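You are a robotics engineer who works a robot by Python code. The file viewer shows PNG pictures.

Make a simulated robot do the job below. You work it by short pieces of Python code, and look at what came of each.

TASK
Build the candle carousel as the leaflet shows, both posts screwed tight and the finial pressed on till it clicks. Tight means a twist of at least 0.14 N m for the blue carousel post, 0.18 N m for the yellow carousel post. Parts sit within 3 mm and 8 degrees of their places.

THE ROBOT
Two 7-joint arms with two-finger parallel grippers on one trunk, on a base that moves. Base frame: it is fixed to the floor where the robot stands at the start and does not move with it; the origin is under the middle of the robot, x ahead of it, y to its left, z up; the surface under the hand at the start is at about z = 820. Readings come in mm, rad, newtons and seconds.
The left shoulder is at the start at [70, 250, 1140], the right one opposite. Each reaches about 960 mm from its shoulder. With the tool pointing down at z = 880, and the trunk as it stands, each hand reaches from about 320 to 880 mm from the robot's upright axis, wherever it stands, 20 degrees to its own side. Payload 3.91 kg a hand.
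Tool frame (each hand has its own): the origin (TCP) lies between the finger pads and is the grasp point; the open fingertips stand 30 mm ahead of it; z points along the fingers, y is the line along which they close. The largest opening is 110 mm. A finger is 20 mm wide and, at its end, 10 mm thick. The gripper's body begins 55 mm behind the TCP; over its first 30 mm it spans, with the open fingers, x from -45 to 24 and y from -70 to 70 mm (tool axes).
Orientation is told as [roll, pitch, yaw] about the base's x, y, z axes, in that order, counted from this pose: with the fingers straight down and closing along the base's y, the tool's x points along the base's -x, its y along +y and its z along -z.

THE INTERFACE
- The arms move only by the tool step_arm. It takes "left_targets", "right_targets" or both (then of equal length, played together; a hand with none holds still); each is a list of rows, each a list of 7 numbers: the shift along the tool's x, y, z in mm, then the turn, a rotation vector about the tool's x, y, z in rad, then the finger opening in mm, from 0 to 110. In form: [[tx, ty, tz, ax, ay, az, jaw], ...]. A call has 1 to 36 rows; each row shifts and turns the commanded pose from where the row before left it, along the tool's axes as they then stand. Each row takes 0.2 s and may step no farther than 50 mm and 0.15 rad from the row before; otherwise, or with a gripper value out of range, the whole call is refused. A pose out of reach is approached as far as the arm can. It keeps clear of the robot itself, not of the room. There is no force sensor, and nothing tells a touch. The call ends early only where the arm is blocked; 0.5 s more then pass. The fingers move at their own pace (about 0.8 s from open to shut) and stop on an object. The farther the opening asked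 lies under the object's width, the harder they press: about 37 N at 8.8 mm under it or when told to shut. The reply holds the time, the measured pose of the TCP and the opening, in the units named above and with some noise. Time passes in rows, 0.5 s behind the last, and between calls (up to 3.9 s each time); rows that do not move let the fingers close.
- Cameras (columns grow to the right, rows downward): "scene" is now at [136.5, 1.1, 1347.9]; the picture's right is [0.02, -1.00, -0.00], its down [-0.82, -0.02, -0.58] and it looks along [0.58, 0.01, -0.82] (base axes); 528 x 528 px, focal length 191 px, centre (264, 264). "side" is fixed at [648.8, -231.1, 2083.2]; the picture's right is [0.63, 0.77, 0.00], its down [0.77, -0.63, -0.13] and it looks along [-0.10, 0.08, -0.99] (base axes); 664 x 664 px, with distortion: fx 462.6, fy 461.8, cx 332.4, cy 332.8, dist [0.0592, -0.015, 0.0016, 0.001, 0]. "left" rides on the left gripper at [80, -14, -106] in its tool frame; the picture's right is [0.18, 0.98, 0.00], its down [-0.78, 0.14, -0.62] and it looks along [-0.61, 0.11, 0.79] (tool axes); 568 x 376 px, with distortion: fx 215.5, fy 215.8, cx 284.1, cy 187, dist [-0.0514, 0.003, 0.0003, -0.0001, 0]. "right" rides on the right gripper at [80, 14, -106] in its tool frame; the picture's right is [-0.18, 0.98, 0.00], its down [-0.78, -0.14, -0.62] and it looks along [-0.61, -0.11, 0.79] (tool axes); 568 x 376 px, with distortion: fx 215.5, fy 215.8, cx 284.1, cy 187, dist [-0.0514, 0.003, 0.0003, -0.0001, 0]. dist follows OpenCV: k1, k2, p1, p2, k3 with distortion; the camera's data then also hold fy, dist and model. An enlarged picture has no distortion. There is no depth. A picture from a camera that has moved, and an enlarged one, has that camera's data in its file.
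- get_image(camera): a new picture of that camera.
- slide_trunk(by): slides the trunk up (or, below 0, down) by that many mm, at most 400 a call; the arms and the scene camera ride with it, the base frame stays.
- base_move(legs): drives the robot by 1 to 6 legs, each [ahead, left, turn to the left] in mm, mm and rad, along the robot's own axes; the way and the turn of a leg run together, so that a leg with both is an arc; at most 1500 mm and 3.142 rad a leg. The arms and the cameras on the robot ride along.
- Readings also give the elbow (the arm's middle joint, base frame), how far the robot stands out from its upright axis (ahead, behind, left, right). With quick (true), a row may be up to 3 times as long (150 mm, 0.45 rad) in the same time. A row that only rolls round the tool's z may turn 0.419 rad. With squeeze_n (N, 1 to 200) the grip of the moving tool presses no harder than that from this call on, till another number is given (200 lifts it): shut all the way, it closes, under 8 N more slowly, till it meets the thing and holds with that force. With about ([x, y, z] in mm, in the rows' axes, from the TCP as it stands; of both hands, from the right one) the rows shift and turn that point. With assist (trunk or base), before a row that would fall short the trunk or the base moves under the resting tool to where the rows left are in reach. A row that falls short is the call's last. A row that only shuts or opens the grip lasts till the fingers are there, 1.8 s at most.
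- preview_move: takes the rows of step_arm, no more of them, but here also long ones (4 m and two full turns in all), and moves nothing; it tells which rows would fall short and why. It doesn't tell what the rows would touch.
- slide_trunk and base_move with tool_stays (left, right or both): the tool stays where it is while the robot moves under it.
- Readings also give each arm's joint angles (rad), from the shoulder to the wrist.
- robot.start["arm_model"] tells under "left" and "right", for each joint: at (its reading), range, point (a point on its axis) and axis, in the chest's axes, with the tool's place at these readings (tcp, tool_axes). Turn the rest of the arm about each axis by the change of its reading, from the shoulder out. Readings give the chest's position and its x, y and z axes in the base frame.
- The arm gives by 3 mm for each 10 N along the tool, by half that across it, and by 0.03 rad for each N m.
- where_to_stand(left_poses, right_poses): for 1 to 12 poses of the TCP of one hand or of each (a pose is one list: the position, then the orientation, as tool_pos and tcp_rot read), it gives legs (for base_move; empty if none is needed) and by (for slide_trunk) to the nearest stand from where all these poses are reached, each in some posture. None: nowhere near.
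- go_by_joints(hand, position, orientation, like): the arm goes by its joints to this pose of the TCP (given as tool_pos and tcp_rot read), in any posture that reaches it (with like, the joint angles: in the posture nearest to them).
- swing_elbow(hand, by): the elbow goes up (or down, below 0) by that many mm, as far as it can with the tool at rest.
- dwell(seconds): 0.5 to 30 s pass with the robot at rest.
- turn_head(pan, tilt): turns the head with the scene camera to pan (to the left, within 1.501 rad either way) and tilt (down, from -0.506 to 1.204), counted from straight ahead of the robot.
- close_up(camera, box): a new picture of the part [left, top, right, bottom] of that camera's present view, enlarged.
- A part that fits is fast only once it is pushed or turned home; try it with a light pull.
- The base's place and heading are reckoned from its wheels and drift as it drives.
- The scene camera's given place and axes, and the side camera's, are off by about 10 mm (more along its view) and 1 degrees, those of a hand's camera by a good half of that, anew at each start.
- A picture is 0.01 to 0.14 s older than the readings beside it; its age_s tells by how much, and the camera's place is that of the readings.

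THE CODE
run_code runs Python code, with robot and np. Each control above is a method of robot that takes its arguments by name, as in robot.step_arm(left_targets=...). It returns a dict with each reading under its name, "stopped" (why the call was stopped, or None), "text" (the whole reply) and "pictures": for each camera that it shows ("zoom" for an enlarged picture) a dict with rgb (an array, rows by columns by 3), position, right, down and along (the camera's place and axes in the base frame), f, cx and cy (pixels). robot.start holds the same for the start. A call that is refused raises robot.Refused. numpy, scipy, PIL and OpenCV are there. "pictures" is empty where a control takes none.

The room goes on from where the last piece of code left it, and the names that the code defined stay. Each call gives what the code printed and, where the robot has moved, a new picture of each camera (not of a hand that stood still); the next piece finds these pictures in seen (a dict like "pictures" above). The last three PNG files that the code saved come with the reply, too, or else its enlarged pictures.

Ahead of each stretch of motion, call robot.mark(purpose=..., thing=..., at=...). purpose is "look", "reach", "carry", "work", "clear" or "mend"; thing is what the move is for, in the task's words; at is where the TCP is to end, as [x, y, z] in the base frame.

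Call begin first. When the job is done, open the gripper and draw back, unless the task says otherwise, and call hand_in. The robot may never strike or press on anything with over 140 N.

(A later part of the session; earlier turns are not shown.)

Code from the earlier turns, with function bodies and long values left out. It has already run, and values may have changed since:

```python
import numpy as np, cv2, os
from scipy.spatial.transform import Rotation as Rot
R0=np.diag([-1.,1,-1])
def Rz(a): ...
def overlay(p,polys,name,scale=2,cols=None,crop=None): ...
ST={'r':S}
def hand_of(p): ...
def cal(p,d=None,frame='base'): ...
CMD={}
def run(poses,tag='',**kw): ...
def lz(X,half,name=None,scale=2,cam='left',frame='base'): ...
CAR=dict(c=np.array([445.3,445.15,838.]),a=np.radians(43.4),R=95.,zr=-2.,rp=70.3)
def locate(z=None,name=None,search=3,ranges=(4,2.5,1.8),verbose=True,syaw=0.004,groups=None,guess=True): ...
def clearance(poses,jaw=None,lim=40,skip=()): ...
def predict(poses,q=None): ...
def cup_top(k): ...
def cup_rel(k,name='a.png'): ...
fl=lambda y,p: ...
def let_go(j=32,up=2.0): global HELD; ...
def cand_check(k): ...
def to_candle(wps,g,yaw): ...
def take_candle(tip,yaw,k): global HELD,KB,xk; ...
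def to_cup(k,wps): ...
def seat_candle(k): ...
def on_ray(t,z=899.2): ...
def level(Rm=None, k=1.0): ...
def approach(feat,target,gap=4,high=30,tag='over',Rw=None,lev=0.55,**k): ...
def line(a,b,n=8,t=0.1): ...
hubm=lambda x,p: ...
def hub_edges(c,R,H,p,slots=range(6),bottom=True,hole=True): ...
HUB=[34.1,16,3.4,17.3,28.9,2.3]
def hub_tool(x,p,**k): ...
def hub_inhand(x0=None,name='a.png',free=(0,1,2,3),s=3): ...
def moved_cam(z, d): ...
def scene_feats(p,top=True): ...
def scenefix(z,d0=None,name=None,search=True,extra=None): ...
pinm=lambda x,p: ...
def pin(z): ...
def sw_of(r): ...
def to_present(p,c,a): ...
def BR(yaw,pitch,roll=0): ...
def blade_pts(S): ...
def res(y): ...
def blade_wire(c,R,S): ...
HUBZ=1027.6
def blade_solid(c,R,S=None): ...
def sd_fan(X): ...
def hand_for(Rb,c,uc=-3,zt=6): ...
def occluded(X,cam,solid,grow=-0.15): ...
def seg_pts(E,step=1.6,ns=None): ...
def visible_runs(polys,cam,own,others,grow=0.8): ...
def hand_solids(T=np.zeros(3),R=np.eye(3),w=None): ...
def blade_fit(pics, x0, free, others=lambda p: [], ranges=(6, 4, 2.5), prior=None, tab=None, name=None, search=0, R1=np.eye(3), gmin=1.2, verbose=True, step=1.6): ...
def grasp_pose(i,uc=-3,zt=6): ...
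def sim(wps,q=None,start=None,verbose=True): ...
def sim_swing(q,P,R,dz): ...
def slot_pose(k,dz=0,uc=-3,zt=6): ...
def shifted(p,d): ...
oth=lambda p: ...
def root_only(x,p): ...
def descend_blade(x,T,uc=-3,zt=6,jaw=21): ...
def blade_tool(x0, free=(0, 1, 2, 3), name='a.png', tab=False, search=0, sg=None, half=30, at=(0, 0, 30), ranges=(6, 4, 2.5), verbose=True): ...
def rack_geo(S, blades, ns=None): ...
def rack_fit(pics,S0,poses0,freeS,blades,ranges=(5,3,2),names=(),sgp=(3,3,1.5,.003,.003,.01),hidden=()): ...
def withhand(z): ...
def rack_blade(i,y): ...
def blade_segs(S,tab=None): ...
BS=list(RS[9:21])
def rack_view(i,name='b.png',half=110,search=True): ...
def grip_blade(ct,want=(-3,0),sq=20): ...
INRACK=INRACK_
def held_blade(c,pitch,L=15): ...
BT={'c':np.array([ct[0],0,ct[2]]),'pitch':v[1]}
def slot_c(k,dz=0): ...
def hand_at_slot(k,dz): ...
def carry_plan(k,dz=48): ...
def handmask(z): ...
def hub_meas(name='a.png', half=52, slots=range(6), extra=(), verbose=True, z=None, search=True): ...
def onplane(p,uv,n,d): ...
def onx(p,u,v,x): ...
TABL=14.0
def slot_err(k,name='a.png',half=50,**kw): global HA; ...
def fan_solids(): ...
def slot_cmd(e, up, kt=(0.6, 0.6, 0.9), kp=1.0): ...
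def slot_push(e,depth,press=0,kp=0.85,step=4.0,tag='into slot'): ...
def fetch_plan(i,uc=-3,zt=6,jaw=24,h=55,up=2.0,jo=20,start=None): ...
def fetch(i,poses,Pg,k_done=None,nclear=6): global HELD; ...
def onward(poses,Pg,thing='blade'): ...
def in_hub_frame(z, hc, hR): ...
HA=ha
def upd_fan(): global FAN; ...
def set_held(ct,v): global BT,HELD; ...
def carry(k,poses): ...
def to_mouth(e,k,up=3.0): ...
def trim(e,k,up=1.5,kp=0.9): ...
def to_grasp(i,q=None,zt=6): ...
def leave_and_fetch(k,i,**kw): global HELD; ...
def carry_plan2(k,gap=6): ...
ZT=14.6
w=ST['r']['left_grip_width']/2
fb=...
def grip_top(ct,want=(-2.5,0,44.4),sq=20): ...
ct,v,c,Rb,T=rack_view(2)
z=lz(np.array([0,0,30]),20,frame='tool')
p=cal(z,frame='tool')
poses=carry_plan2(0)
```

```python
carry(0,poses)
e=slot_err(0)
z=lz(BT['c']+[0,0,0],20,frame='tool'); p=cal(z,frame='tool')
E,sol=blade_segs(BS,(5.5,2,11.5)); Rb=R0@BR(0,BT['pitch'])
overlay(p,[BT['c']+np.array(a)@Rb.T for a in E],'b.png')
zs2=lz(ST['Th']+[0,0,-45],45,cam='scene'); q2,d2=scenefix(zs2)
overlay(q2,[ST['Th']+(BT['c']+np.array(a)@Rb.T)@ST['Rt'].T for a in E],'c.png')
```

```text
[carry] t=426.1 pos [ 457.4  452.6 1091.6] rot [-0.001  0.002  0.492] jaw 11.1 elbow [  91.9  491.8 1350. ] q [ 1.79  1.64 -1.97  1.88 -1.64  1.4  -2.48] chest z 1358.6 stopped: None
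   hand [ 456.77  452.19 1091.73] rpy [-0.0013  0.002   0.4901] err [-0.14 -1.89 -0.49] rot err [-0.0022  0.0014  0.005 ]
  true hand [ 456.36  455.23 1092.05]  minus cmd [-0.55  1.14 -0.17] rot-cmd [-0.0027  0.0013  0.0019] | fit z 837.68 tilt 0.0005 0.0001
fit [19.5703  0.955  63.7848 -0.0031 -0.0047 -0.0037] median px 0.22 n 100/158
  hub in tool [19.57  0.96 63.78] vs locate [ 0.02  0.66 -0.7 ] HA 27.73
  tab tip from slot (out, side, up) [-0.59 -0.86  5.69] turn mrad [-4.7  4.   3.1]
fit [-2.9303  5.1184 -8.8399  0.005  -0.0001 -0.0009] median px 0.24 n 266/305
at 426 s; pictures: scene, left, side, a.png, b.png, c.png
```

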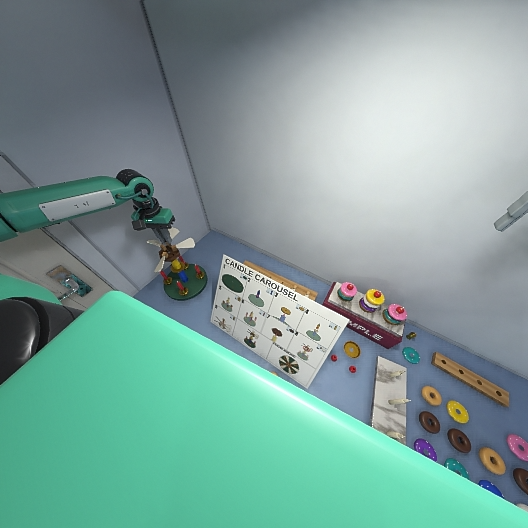

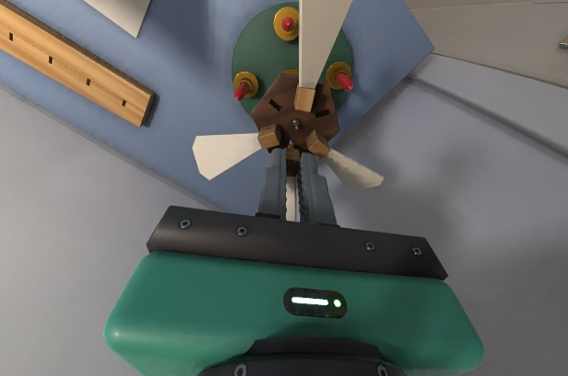

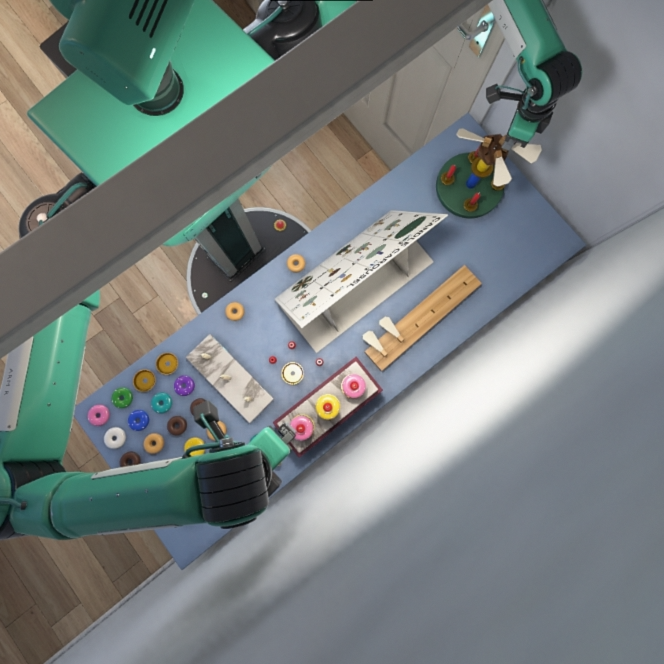

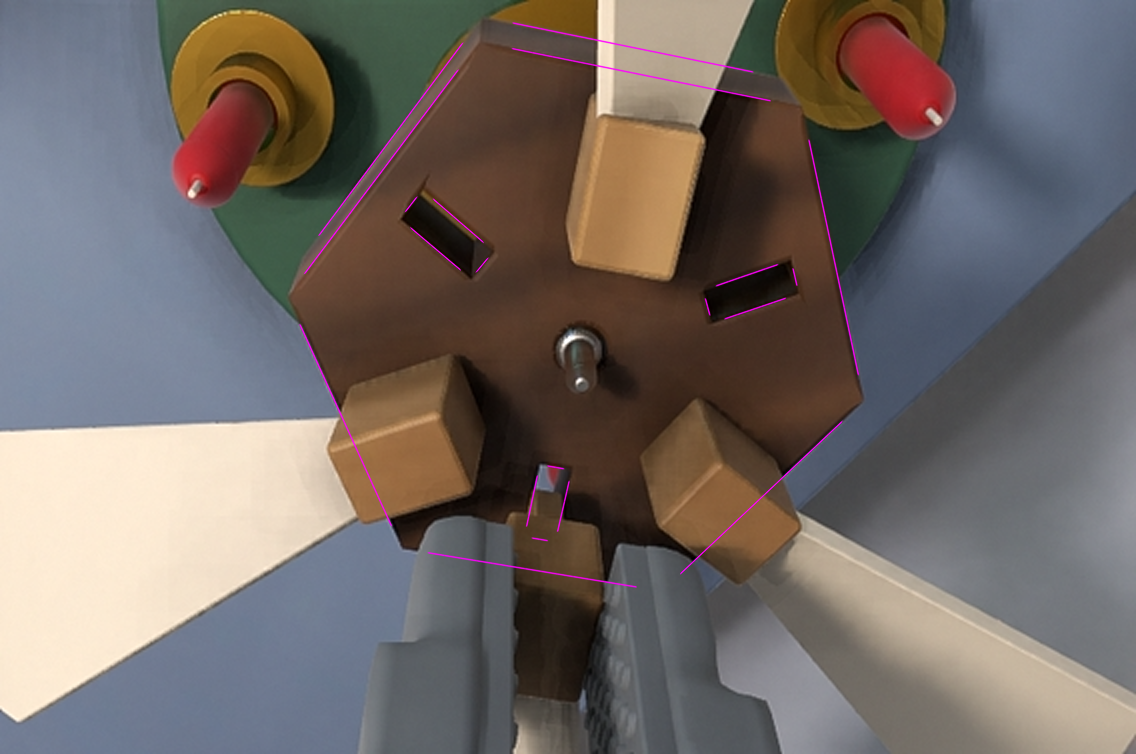

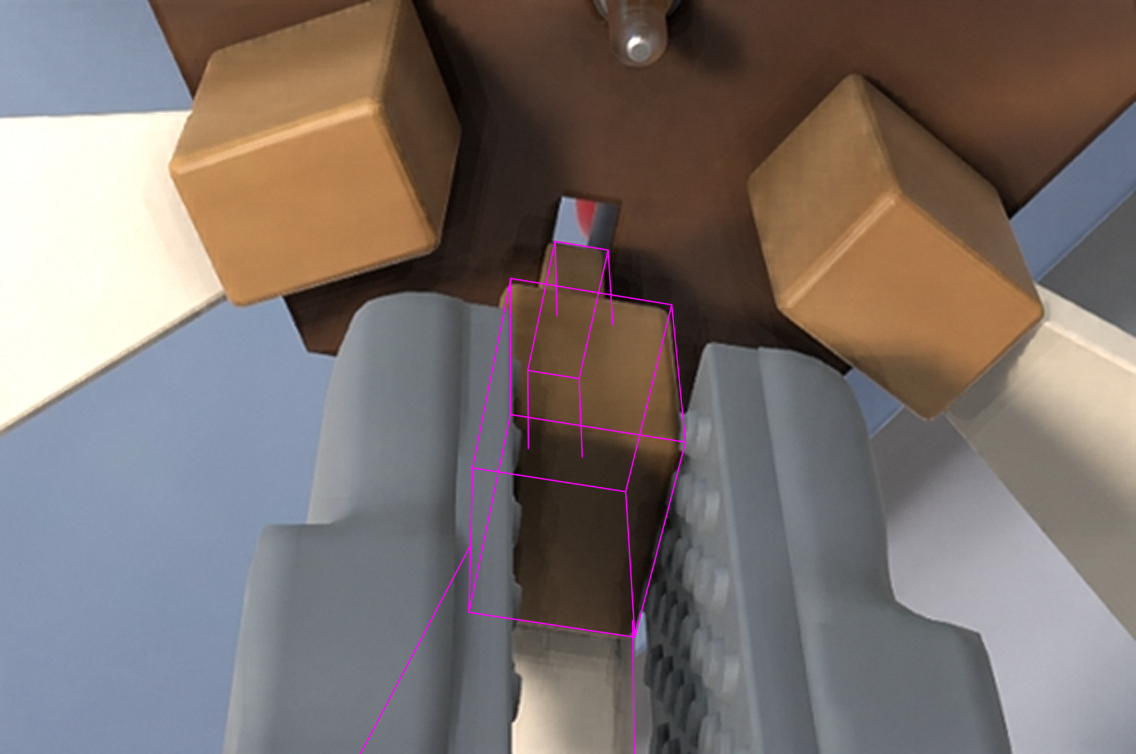

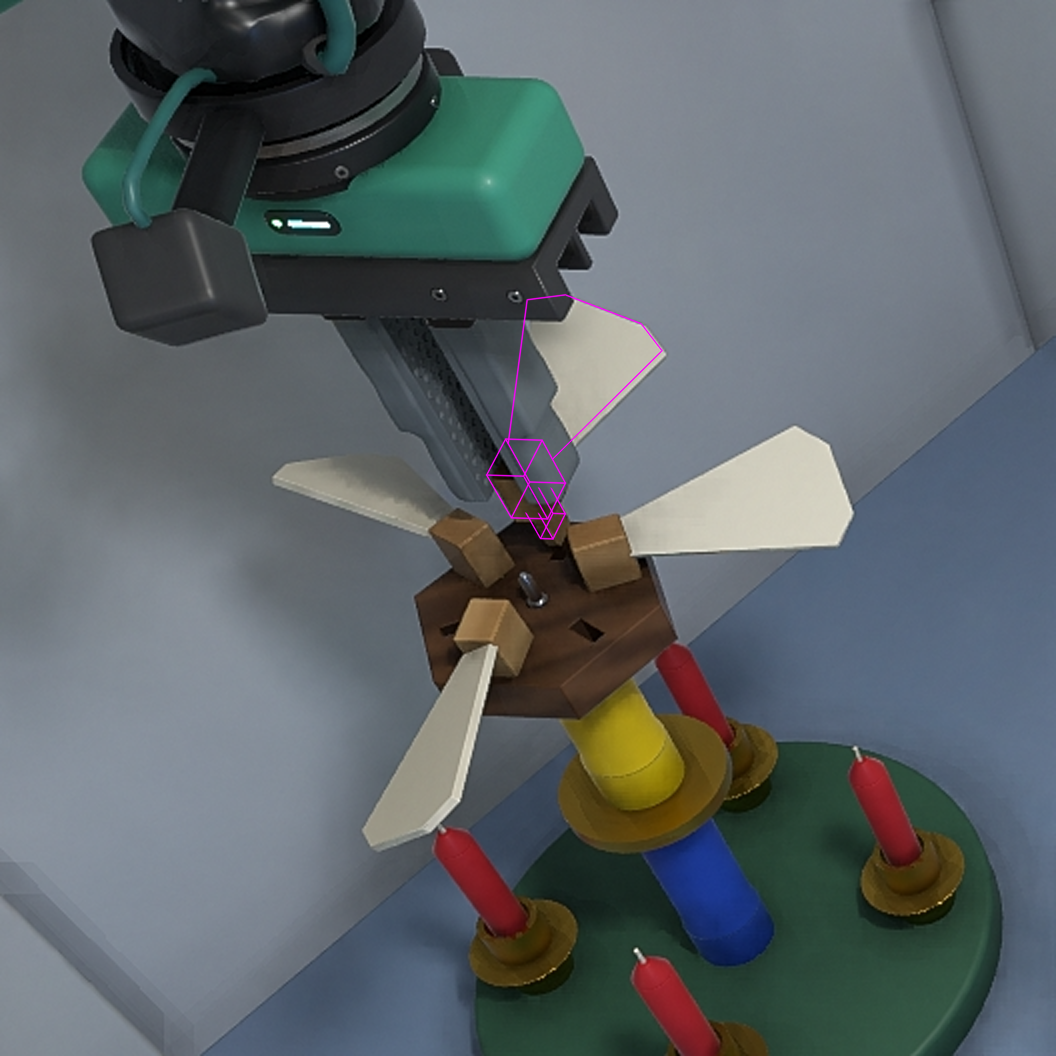

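```python
e['o'][1]-=0.15; e['tip']=e['tip']+[0,-0.15,0]
gap=19.2-(BT['c'][2]-30)
robot.mark(purpose='work',thing='blade',at=[float(a) for a in CMD['P']+[0,0,-14.5]])
slot_push(e,TABL-gap,0,step=3.5)
locate(); e=slot_err(0)
z=lz(BT['c']+[0,0,-5],20,'b.png',frame='tool')
zs2=lz(ST['Th']+[0,0,-45],45,'c.png',cam='scene')
```

```text
[into slot] t=427.6 pos [ 458.3  454.4 1078. ] rot [-0.001  0.002  0.492] jaw 11.0 elbow [  96.2  488.6 1348. ] q [ 1.77  1.63 -1.99  1.87 -1.65  1.36 -2.49] chest z 1358.6 stopped: None
   hand [ 456.87  453.31 1080.45] rpy [-0.0011  0.0017  0.4885] err [-0.06 -1.66  2.74] rot err [-0.0038  0.0016  0.0049]
  true hand [ 456.23  456.67 1079.31]  minus cmd [-0.69  1.69  1.6 ] rot-cmd [-0.0047  0.0017  0.0027] | fit z 839.13 tilt 0.0009 -0.0000
fit [19.896  -0.36   50.5706  0.0027 -0.0021 -0.001 ] median px 0.03 n 97/158
  hub in tool [19.9  -0.36 50.57] vs locate [-0.24  0.69 -1.18] HA 28.02
  tab tip from slot (out, side, up) [-0.29  0.28 -7.47] turn mrad [-2.1  1.3 -2.7]
at 428 s; pictures: scene, left, side, a.png, b.png, c.png
```

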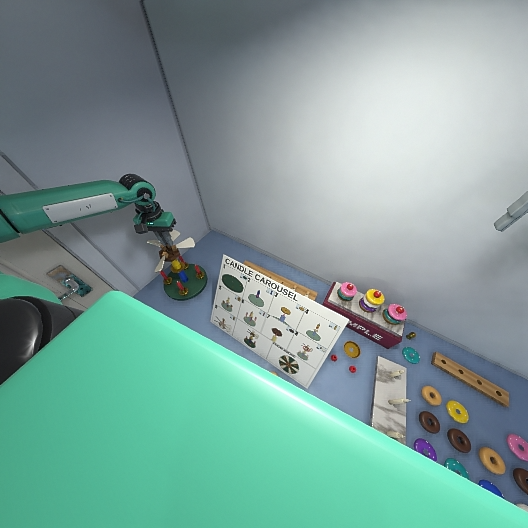

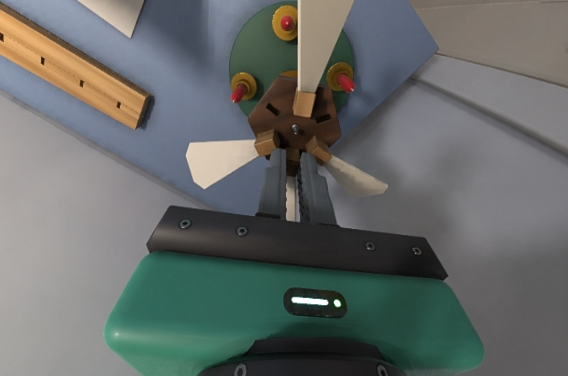

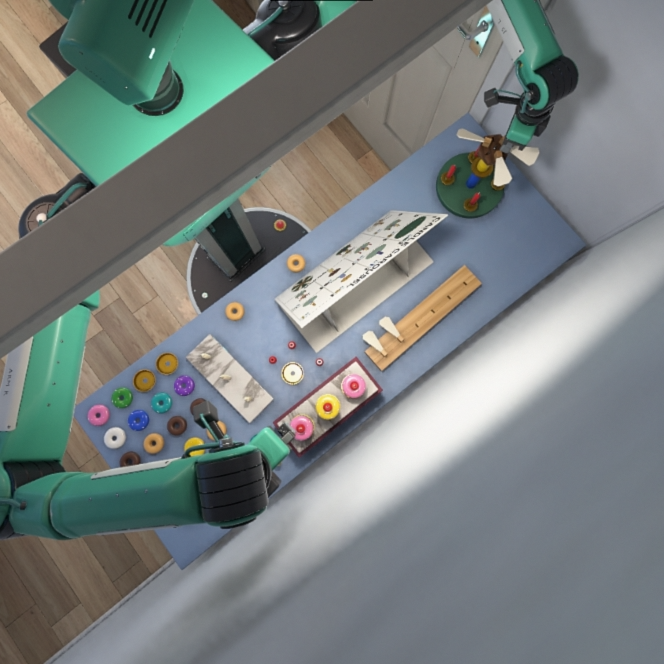

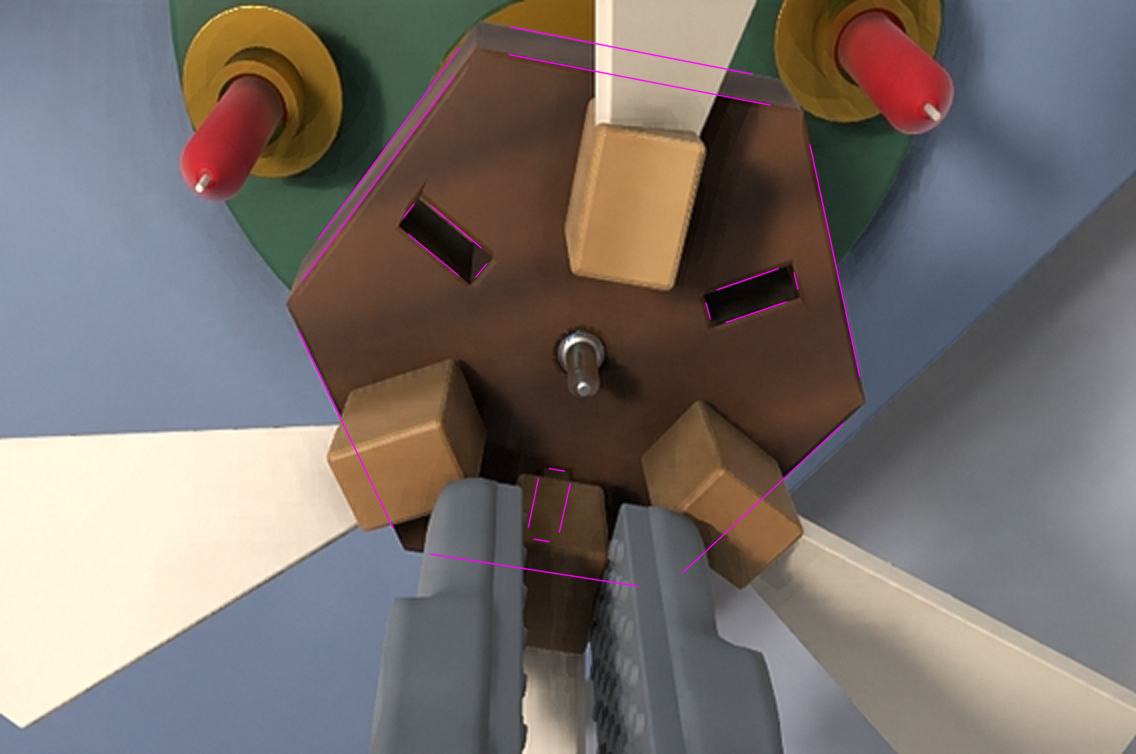

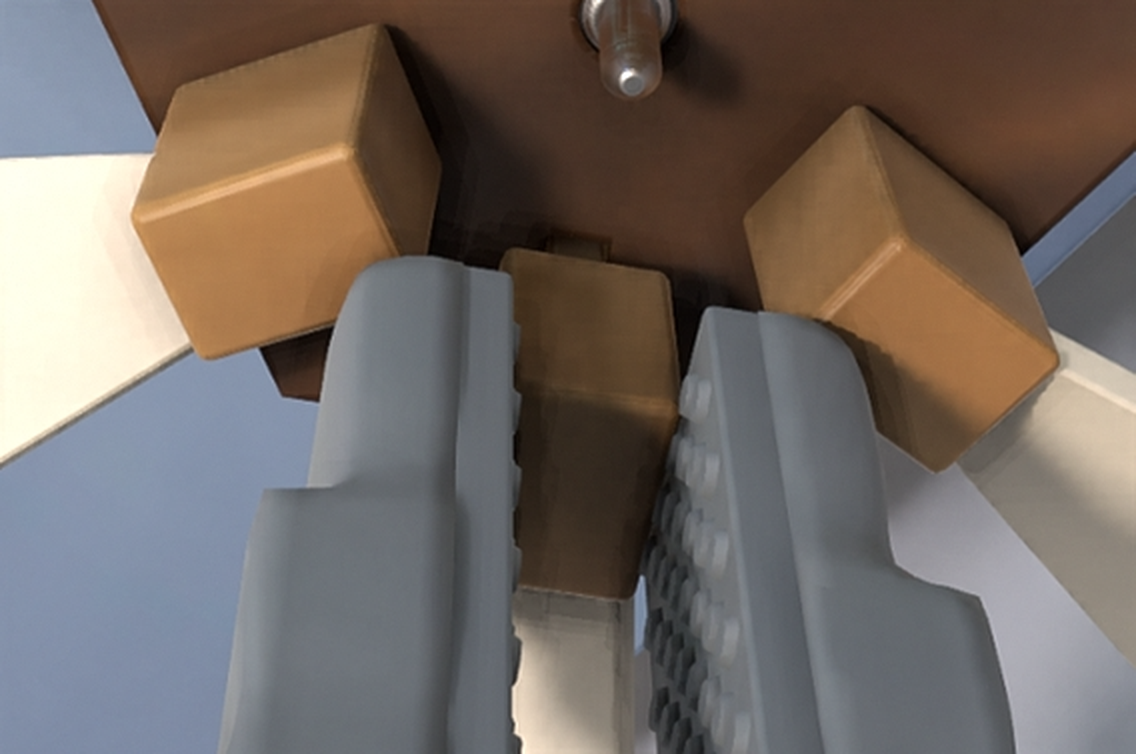

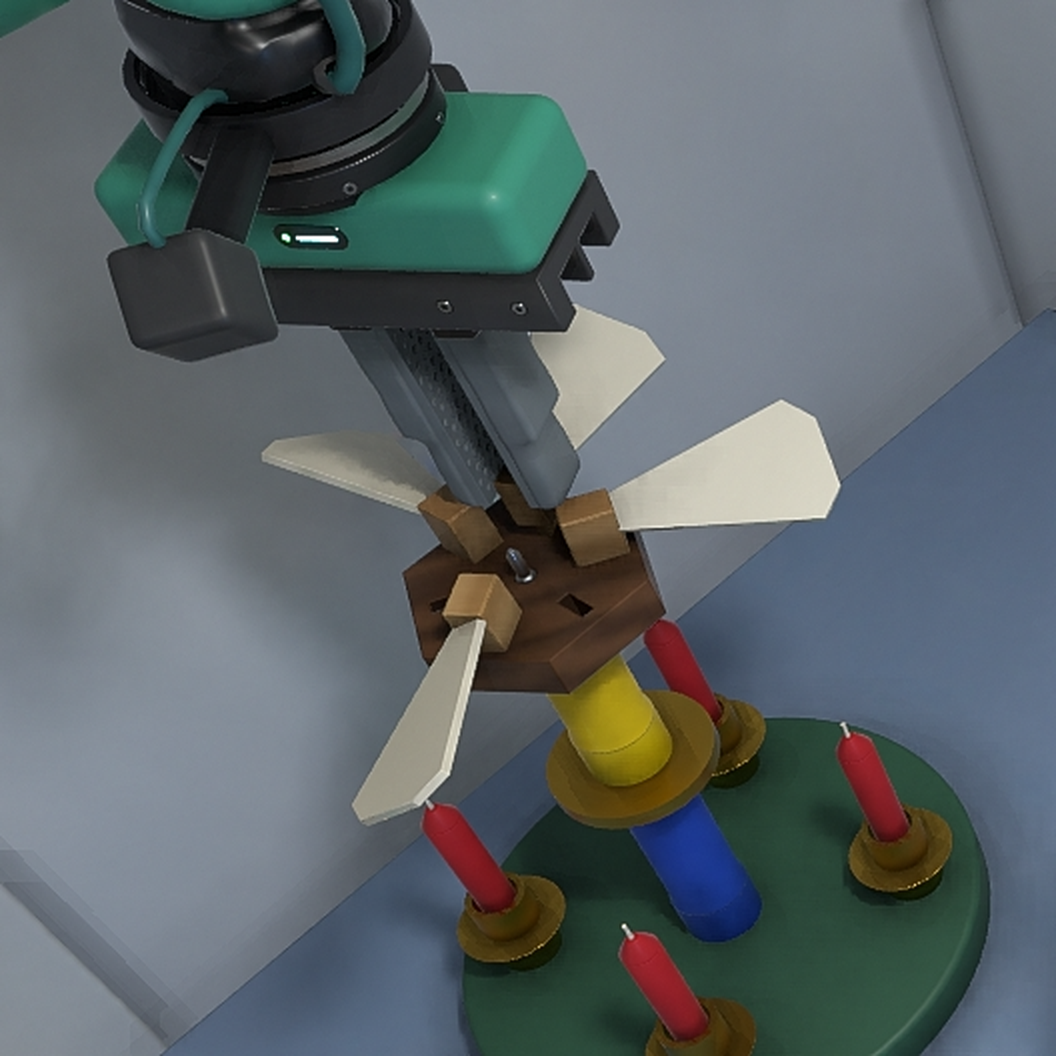

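```python
P=CMD['P']+[0,0,1.4]+CMD['R']@np.array([0,-0.1,0])
run([(P,CMD['R'],0)],'ease')
locate(); e=slot_err(0)
z=lz(BT['c']+[0,0,-5],20,'b.png',frame='tool')
```

```text
[ease] t=428.2 pos [ 457.3  452.1 1080.6] rot [-0.001  0.002  0.492] jaw 11.1 elbow [  96.2  488.6 1348. ] q [ 1.77  1.63 -1.99  1.87 -1.65  1.36 -2.48] chest z 1358.5 stopped: None
   hand [ 456.64  453.12 1079.39] rpy [-0.002   0.0023  0.4888] err [-0.33 -1.77  0.28] rot err [-0.0048  0.0018  0.0052]
  true hand [ 455.7   456.21 1079.55]  minus cmd [-1.27  1.32  0.44] rot-cmd [-0.0061  0.0007  0.003 ] | fit z 837.84 tilt 0.0013 0.0011
fit [19.3873 -0.044  51.1225 -0.0037 -0.005  -0.0029] median px 0.23 n 97/158
  hub in tool [19.39 -0.04 51.12] vs locate [-0.08  0.76 -0.87] HA 27.67
  tab tip from slot (out, side, up) [-0.81  0.09 -6.96] turn mrad [-5.   3.2  3.7]
at 428 s; pictures: scene, side, a.png, b.png
```

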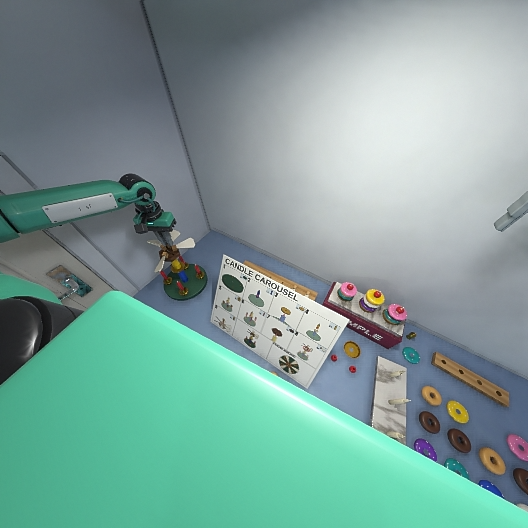

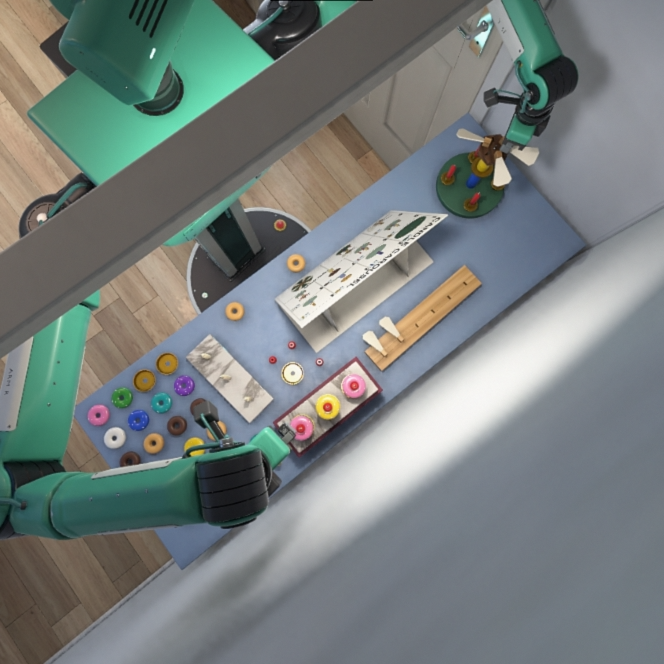

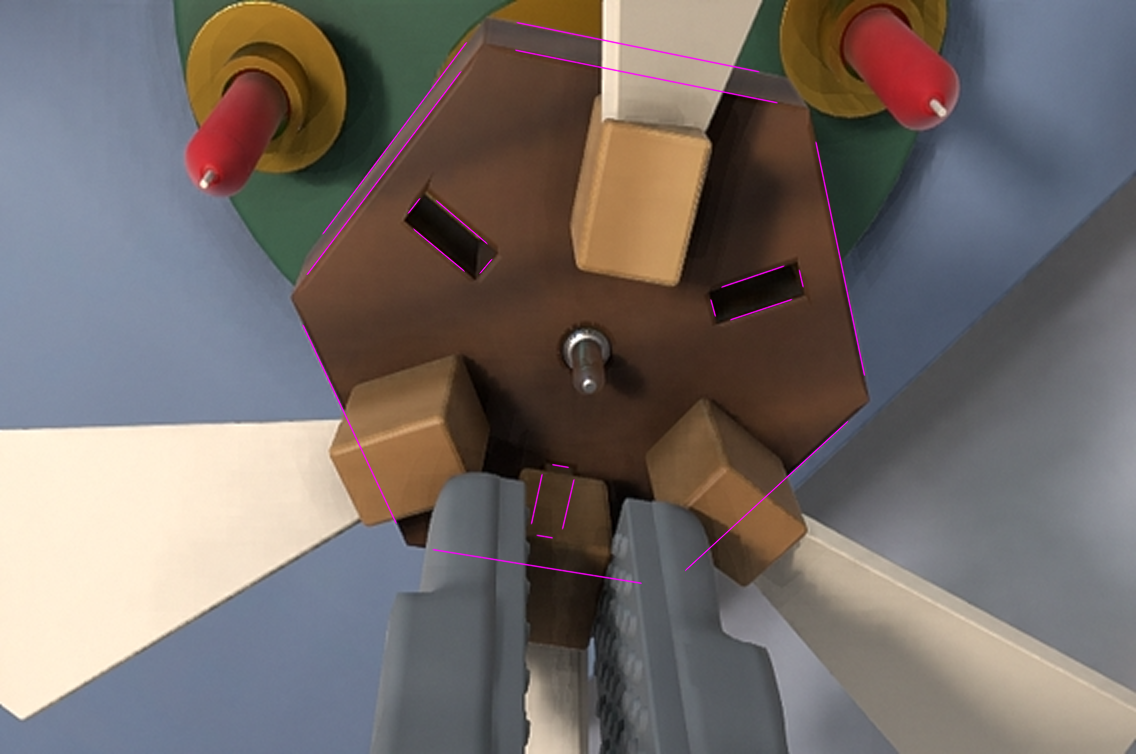

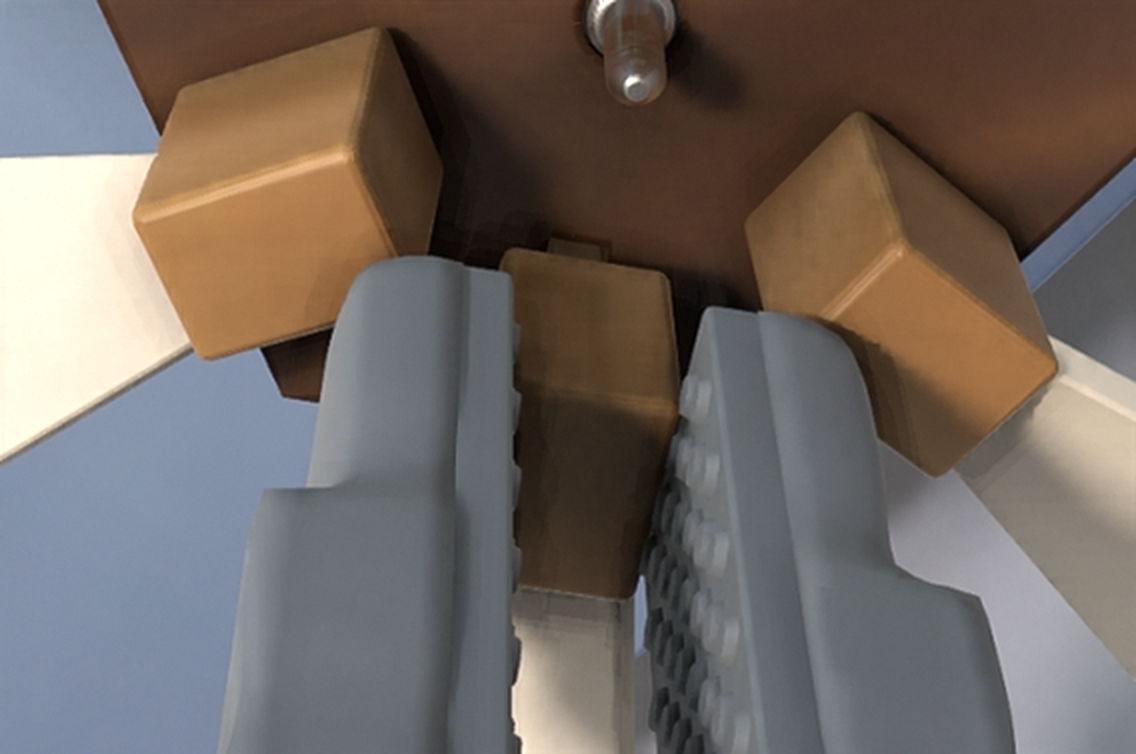

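```python
P=CMD['P']+CMD['R']@np.array([-0.55,0,0])
run([(P,CMD['R'],0)],'centre')
locate(); e=slot_err(0,None)
assert abs(e['o'][0]+0.2)<0.55 and e['o'][2]<-6.4
run([(P,CMD['R'],16.5)],'open')
z=lz(BT['c']+[0,0,-5],20,'b.png',frame='tool')
zs2=lz(ST['Th']+[0,0,-45],45,'c.png',cam='scene')
```

```text
[centre] t=428.5 pos [ 457.4  452.5 1080.3] rot [-0.001  0.002  0.492] jaw 11.1 elbow [  96.2  488.6 1348. ] q [ 1.77  1.63 -1.99  1.87 -1.65  1.36 -2.48] chest z 1358.6 stopped: None
   hand [ 456.75  453.62 1078.99] rpy [-0.0022  0.0022  0.4889] err [-0.71 -1.53 -0.12] rot err [-0.0049  0.0016  0.0053]
  true hand [ 455.82  456.78 1079.32]  minus cmd [-1.64  1.64  0.21] rot-cmd [-0.0065  0.0004  0.0034] | fit z 837.68 tilt 0.0015 0.0012
fit [19.7207 -0.4121 50.8827 -0.0036 -0.0066 -0.003 ] median px 0.22 n 97/158
  hub in tool [19.72 -0.41 50.88] vs locate [-0.12  0.81 -0.88] HA 27.69
  tab tip from slot (out, side, up) [-0.48  0.45 -7.2 ] turn mrad [-6.6  3.3  3.6]
[open] t=429.2 pos [ 457.5  452.1 1080.8] rot [-0.001  0.002  0.492] jaw 16.2 elbow [  96.2  488.6 1348. ] q [ 1.77  1.63 -1.99  1.87 -1.65  1.36 -2.48] chest z 1358.6 stopped: None
   hand [ 456.85  453.12 1079.59] rpy [-0.0025  0.0035  0.4889] err [-0.61 -2.02  0.48] rot err [-0.0058  0.0026  0.0053]
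at 429 s; pictures: scene, left, side, b.png, c.png
```

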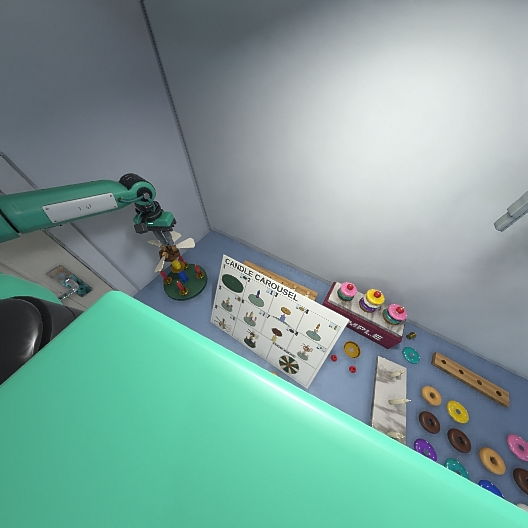

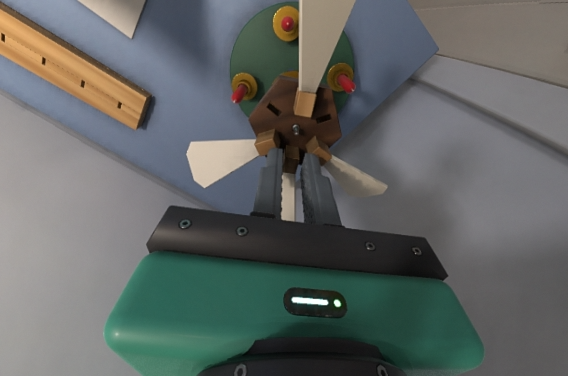

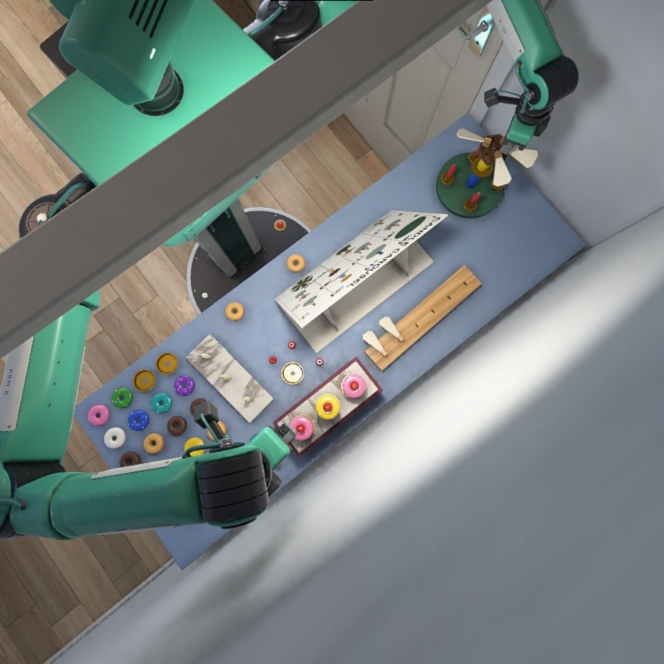

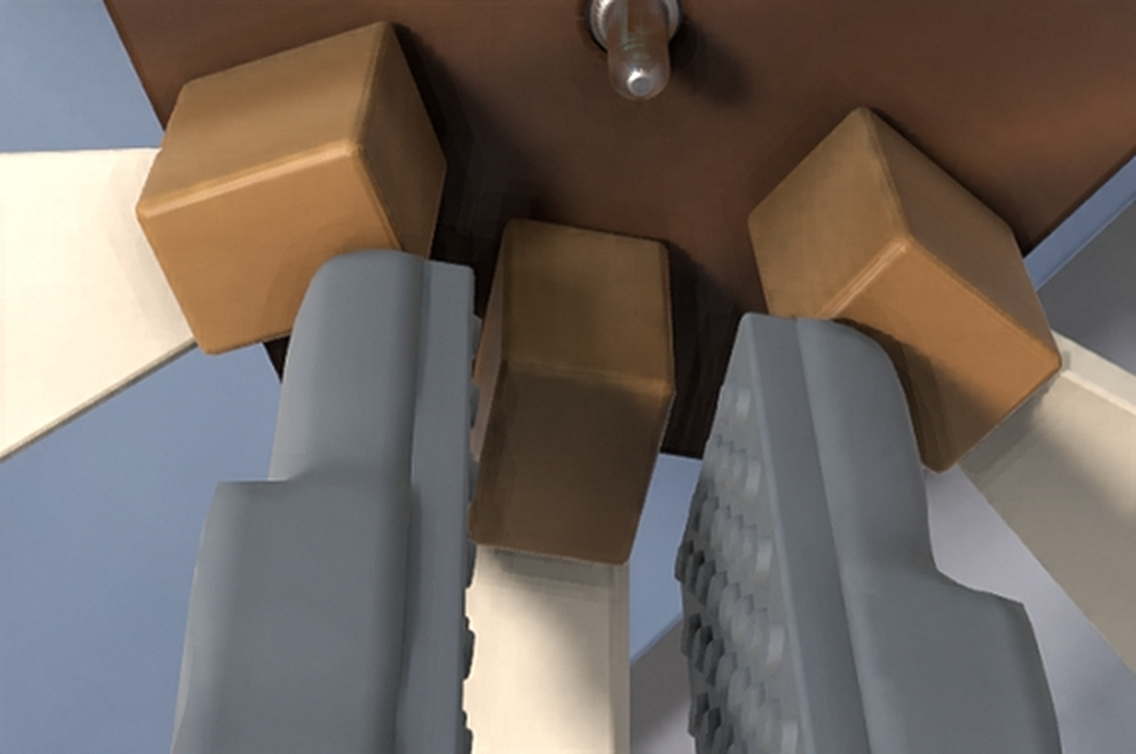

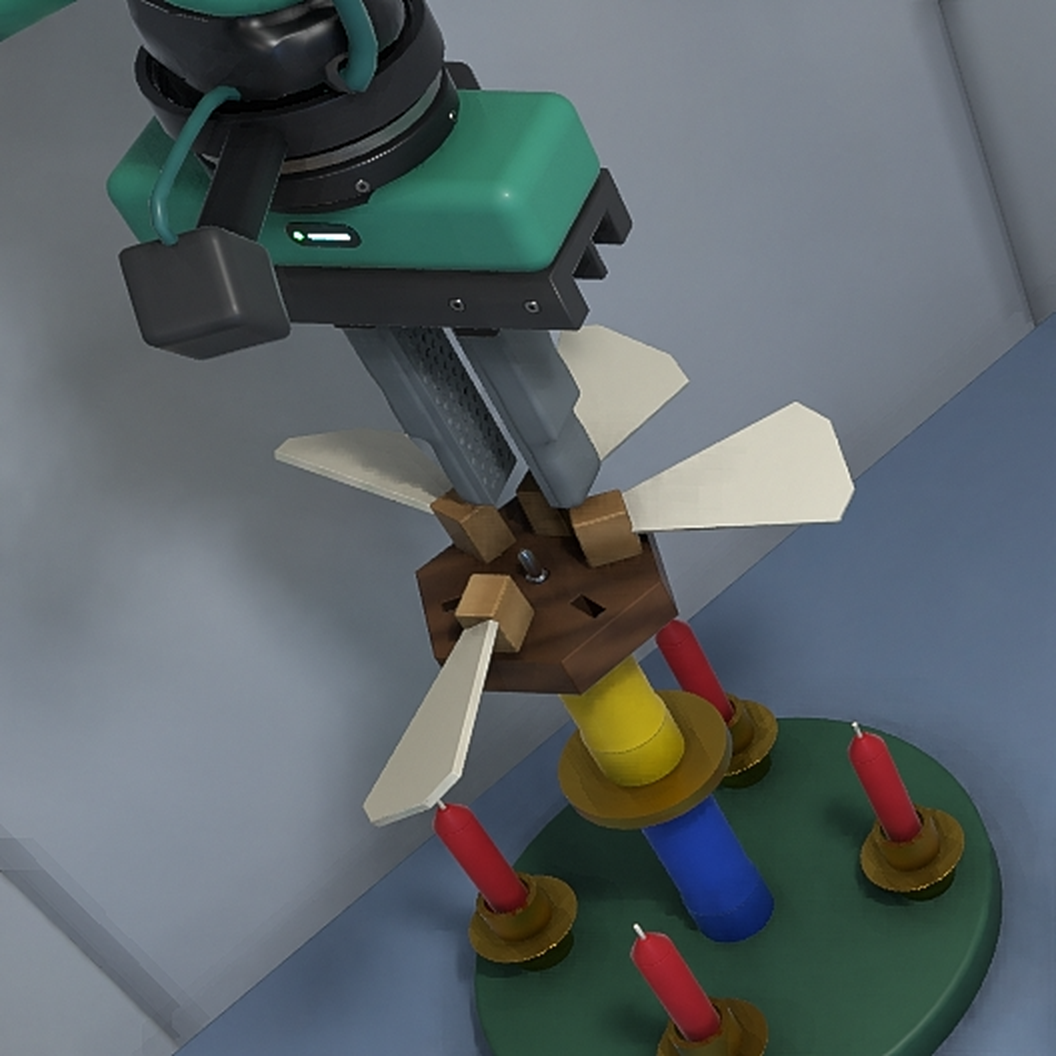

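```python
def seats(ks,names=('a.png','b.png')):
    global HA
    locate(verbose=False)
    z=lz(ST['Rt'].T@(np.r_[CAR['c'][:2],HUBZ+10]-ST['Th']),62,frame='tool')
    hc,hR,ha=hub_meas(None,slots=[j for j in range(6) if j not in ks],extra=[s for k in ks for s in blade_solid(slot_c(k),Rz(HA+k*np.pi/3))],verbose=False); HA=ha
    p1=withhand(z); T,Rh=hand_of(z); M=ST['Rt']@Rh.T
    p1['position']=ST['Th']+M@(p1['position']-T)
    for a in('right','down','along'): p1[a]=M@p1[a]
    p1['occ']=hand_solids(ST['Th'],ST['Rt'])
    q2,d2=scenefix(lz(np.r_[CAR['c'][:2],1000],60,cam='scene')); q2['occ']=p1['occ']; W=[]; out={}
    for k in ks:
        oth=[s for j in ks if j!=k for s in blade_solid(slot_c(j,.4),BR(HA+j*np.pi/3,0.065))]
        x0=np.r_[slot_c(k,.5),HA+k*np.pi/3,0.065,0,BS]
        x=blade_fit([p1,q2],x0,range(6),others=lambda p:p['occ']+oth,verbose=False,ranges=(7,4,2.5)); out[k]=x
        print(k,'from its place',Rz(HA+k*np.pi/3).T@(x[:3]-slot_c(k)),'yaw %.1f pitch %.1f roll %.1f'%(np.degrees(x[3]-HA-k*np.pi/3),*np.degrees(x[4:6])))
        W+=blade_wire(x[:3],BR(*x[3:6]),BS)
    overlay(p1,W,names[0]); overlay(q2,W,names[1]); return out
HELD=[]
so=seats([0,1,3,5])
```

```text
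fit [-2.9393  5.1746 -8.8966  0.0042  0.0005 -0.0005] median px 0.24 n 291/305
0 from its place [ 1.78  1.03 -0.47] yaw -0.4 pitch 4.5 roll 1.1
1 from its place [ 3.   -1.07 -1.81] yaw 0.0 pitch 3.1 roll -3.7
3 from its place [-1.18 -2.32 -1.59] yaw -0.3 pitch 5.8 roll -3.4
5 from its place [ 0.33  1.61 -1.2 ] yaw 0.0 pitch 4.7 roll 0.5
at 429 s; pictures: a.png, b.png
```

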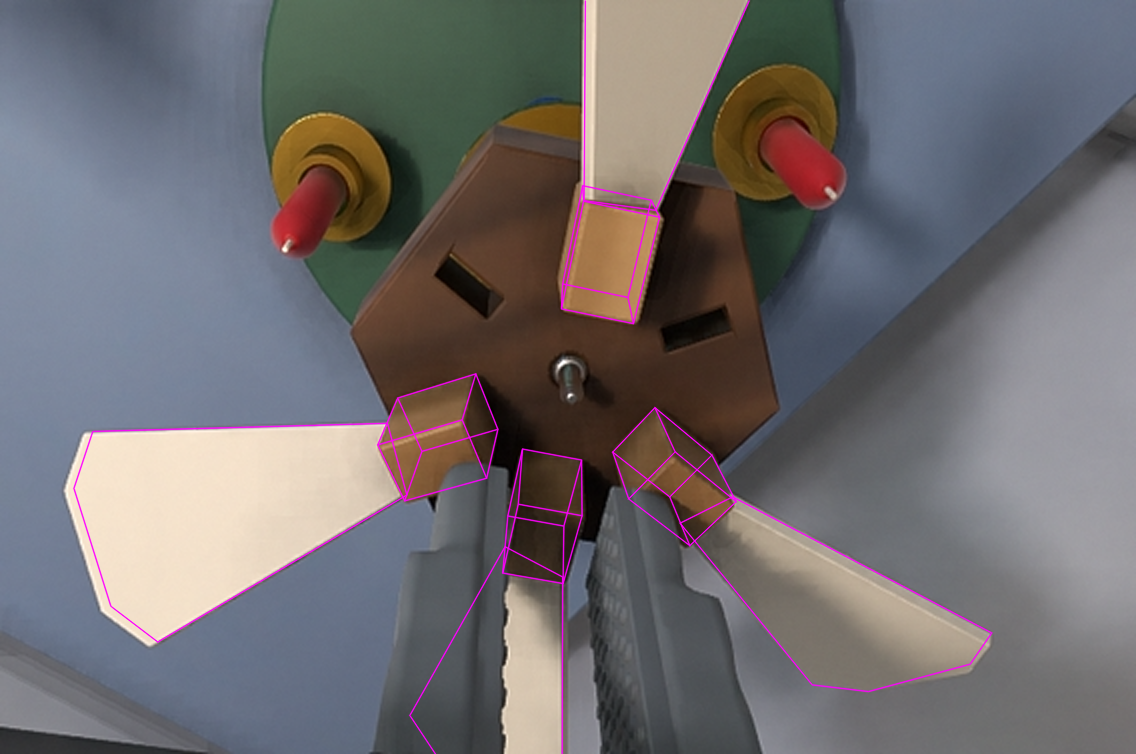

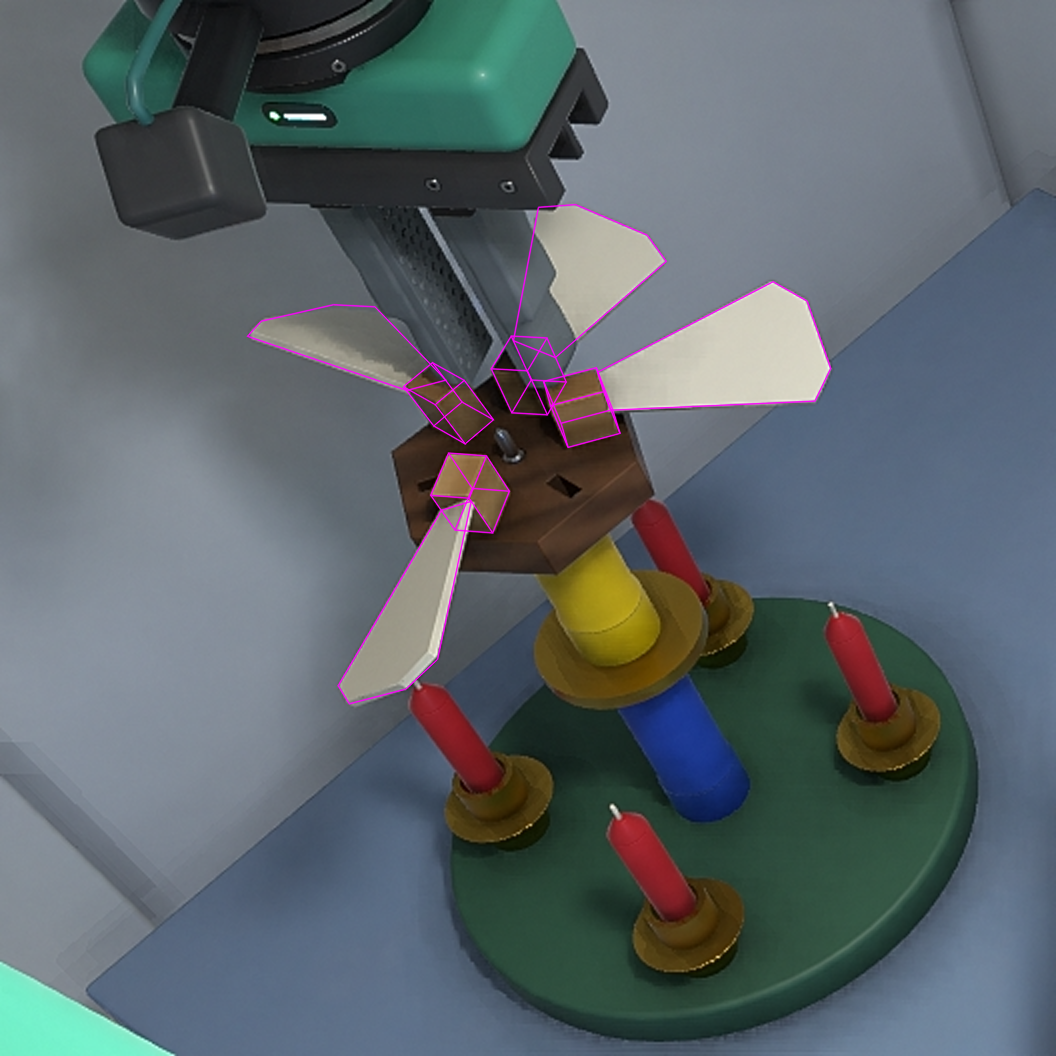

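```python
def seats(ks,names=('a.png','b.png'),hand=True):
    global HA
    pics=[]; occ=[]
    if hand:
        locate(verbose=False)
        z=lz(ST['Rt'].T@(np.r_[CAR['c'][:2],HUBZ+10]-ST['Th']),62,frame='tool')
        hc,hR,ha=hub_meas(None,slots=[j for j in range(6) if j not in ks],extra=[s for k in ks for s in blade_solid(slot_c(k),Rz(HA+k*np.pi/3))],verbose=False); HA=ha
        p1=in_hub_frame(z,hc,hR); occ=p1['occ']; pics.append(p1)
    q2,d2=scenefix(lz(np.r_[CAR['c'][:2],1000],60,cam='scene')); q2['occ']=occ; pics.append(q2); W=[]; out={}
    for k in ks:
        oth=[s for j in ks if j!=k for s in blade_solid(slot_c(j,.4),BR(HA+j*np.pi/3,0.065))]
        x0=np.r_[slot_c(k,.5),HA+k*np.pi/3,0.065,0,BS]
        x=blade_fit(pics,x0,range(6),others=lambda p:p['occ']+oth,verbose=False,ranges=(5,3,2.5),prior=lambda x:0.5*(x[:2]-x0[:2])/0.15); out[k]=x
        print(k,'from its place',Rz(HA+k*np.pi/3).T@(x[:3]-slot_c(k)),'yaw %.1f pitch %.1f roll %.1f'%(np.degrees(x[3]-HA-k*np.pi/3),*np.degrees(x[4:6])))
        W+=blade_wire(x[:3],BR(*x[3:6]),BS)
    if hand: overlay(p1,W+hub_edges(np.r_[CAR['c'][:2],HUBZ],Rz(HA),HUB,p1),names[0])
    overlay(q2,W+hub_edges(np.r_[CAR['c'][:2],HUBZ],Rz(HA),HUB,q2),names[1]); return out
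so=seats([0,1,3,5])
```

```text
fit [-2.9096  5.244  -8.9856  0.004   0.0004 -0.0006] median px 0.24 n 291/305
0 from its place [ 0.11 -0.07  1.17] yaw -0.1 pitch 4.4 roll 1.9
1 from its place [ 0.41 -0.14  0.68] yaw -0.1 pitch 3.7 roll -3.1
3 from its place [-0.07 -0.93  0.07] yaw -0.4 pitch 5.8 roll -3.3
5 from its place [ 0.69  0.25 -0.11] yaw -0.6 pitch 3.6 roll 0.5
at 429 s; pictures: a.png, b.png
```

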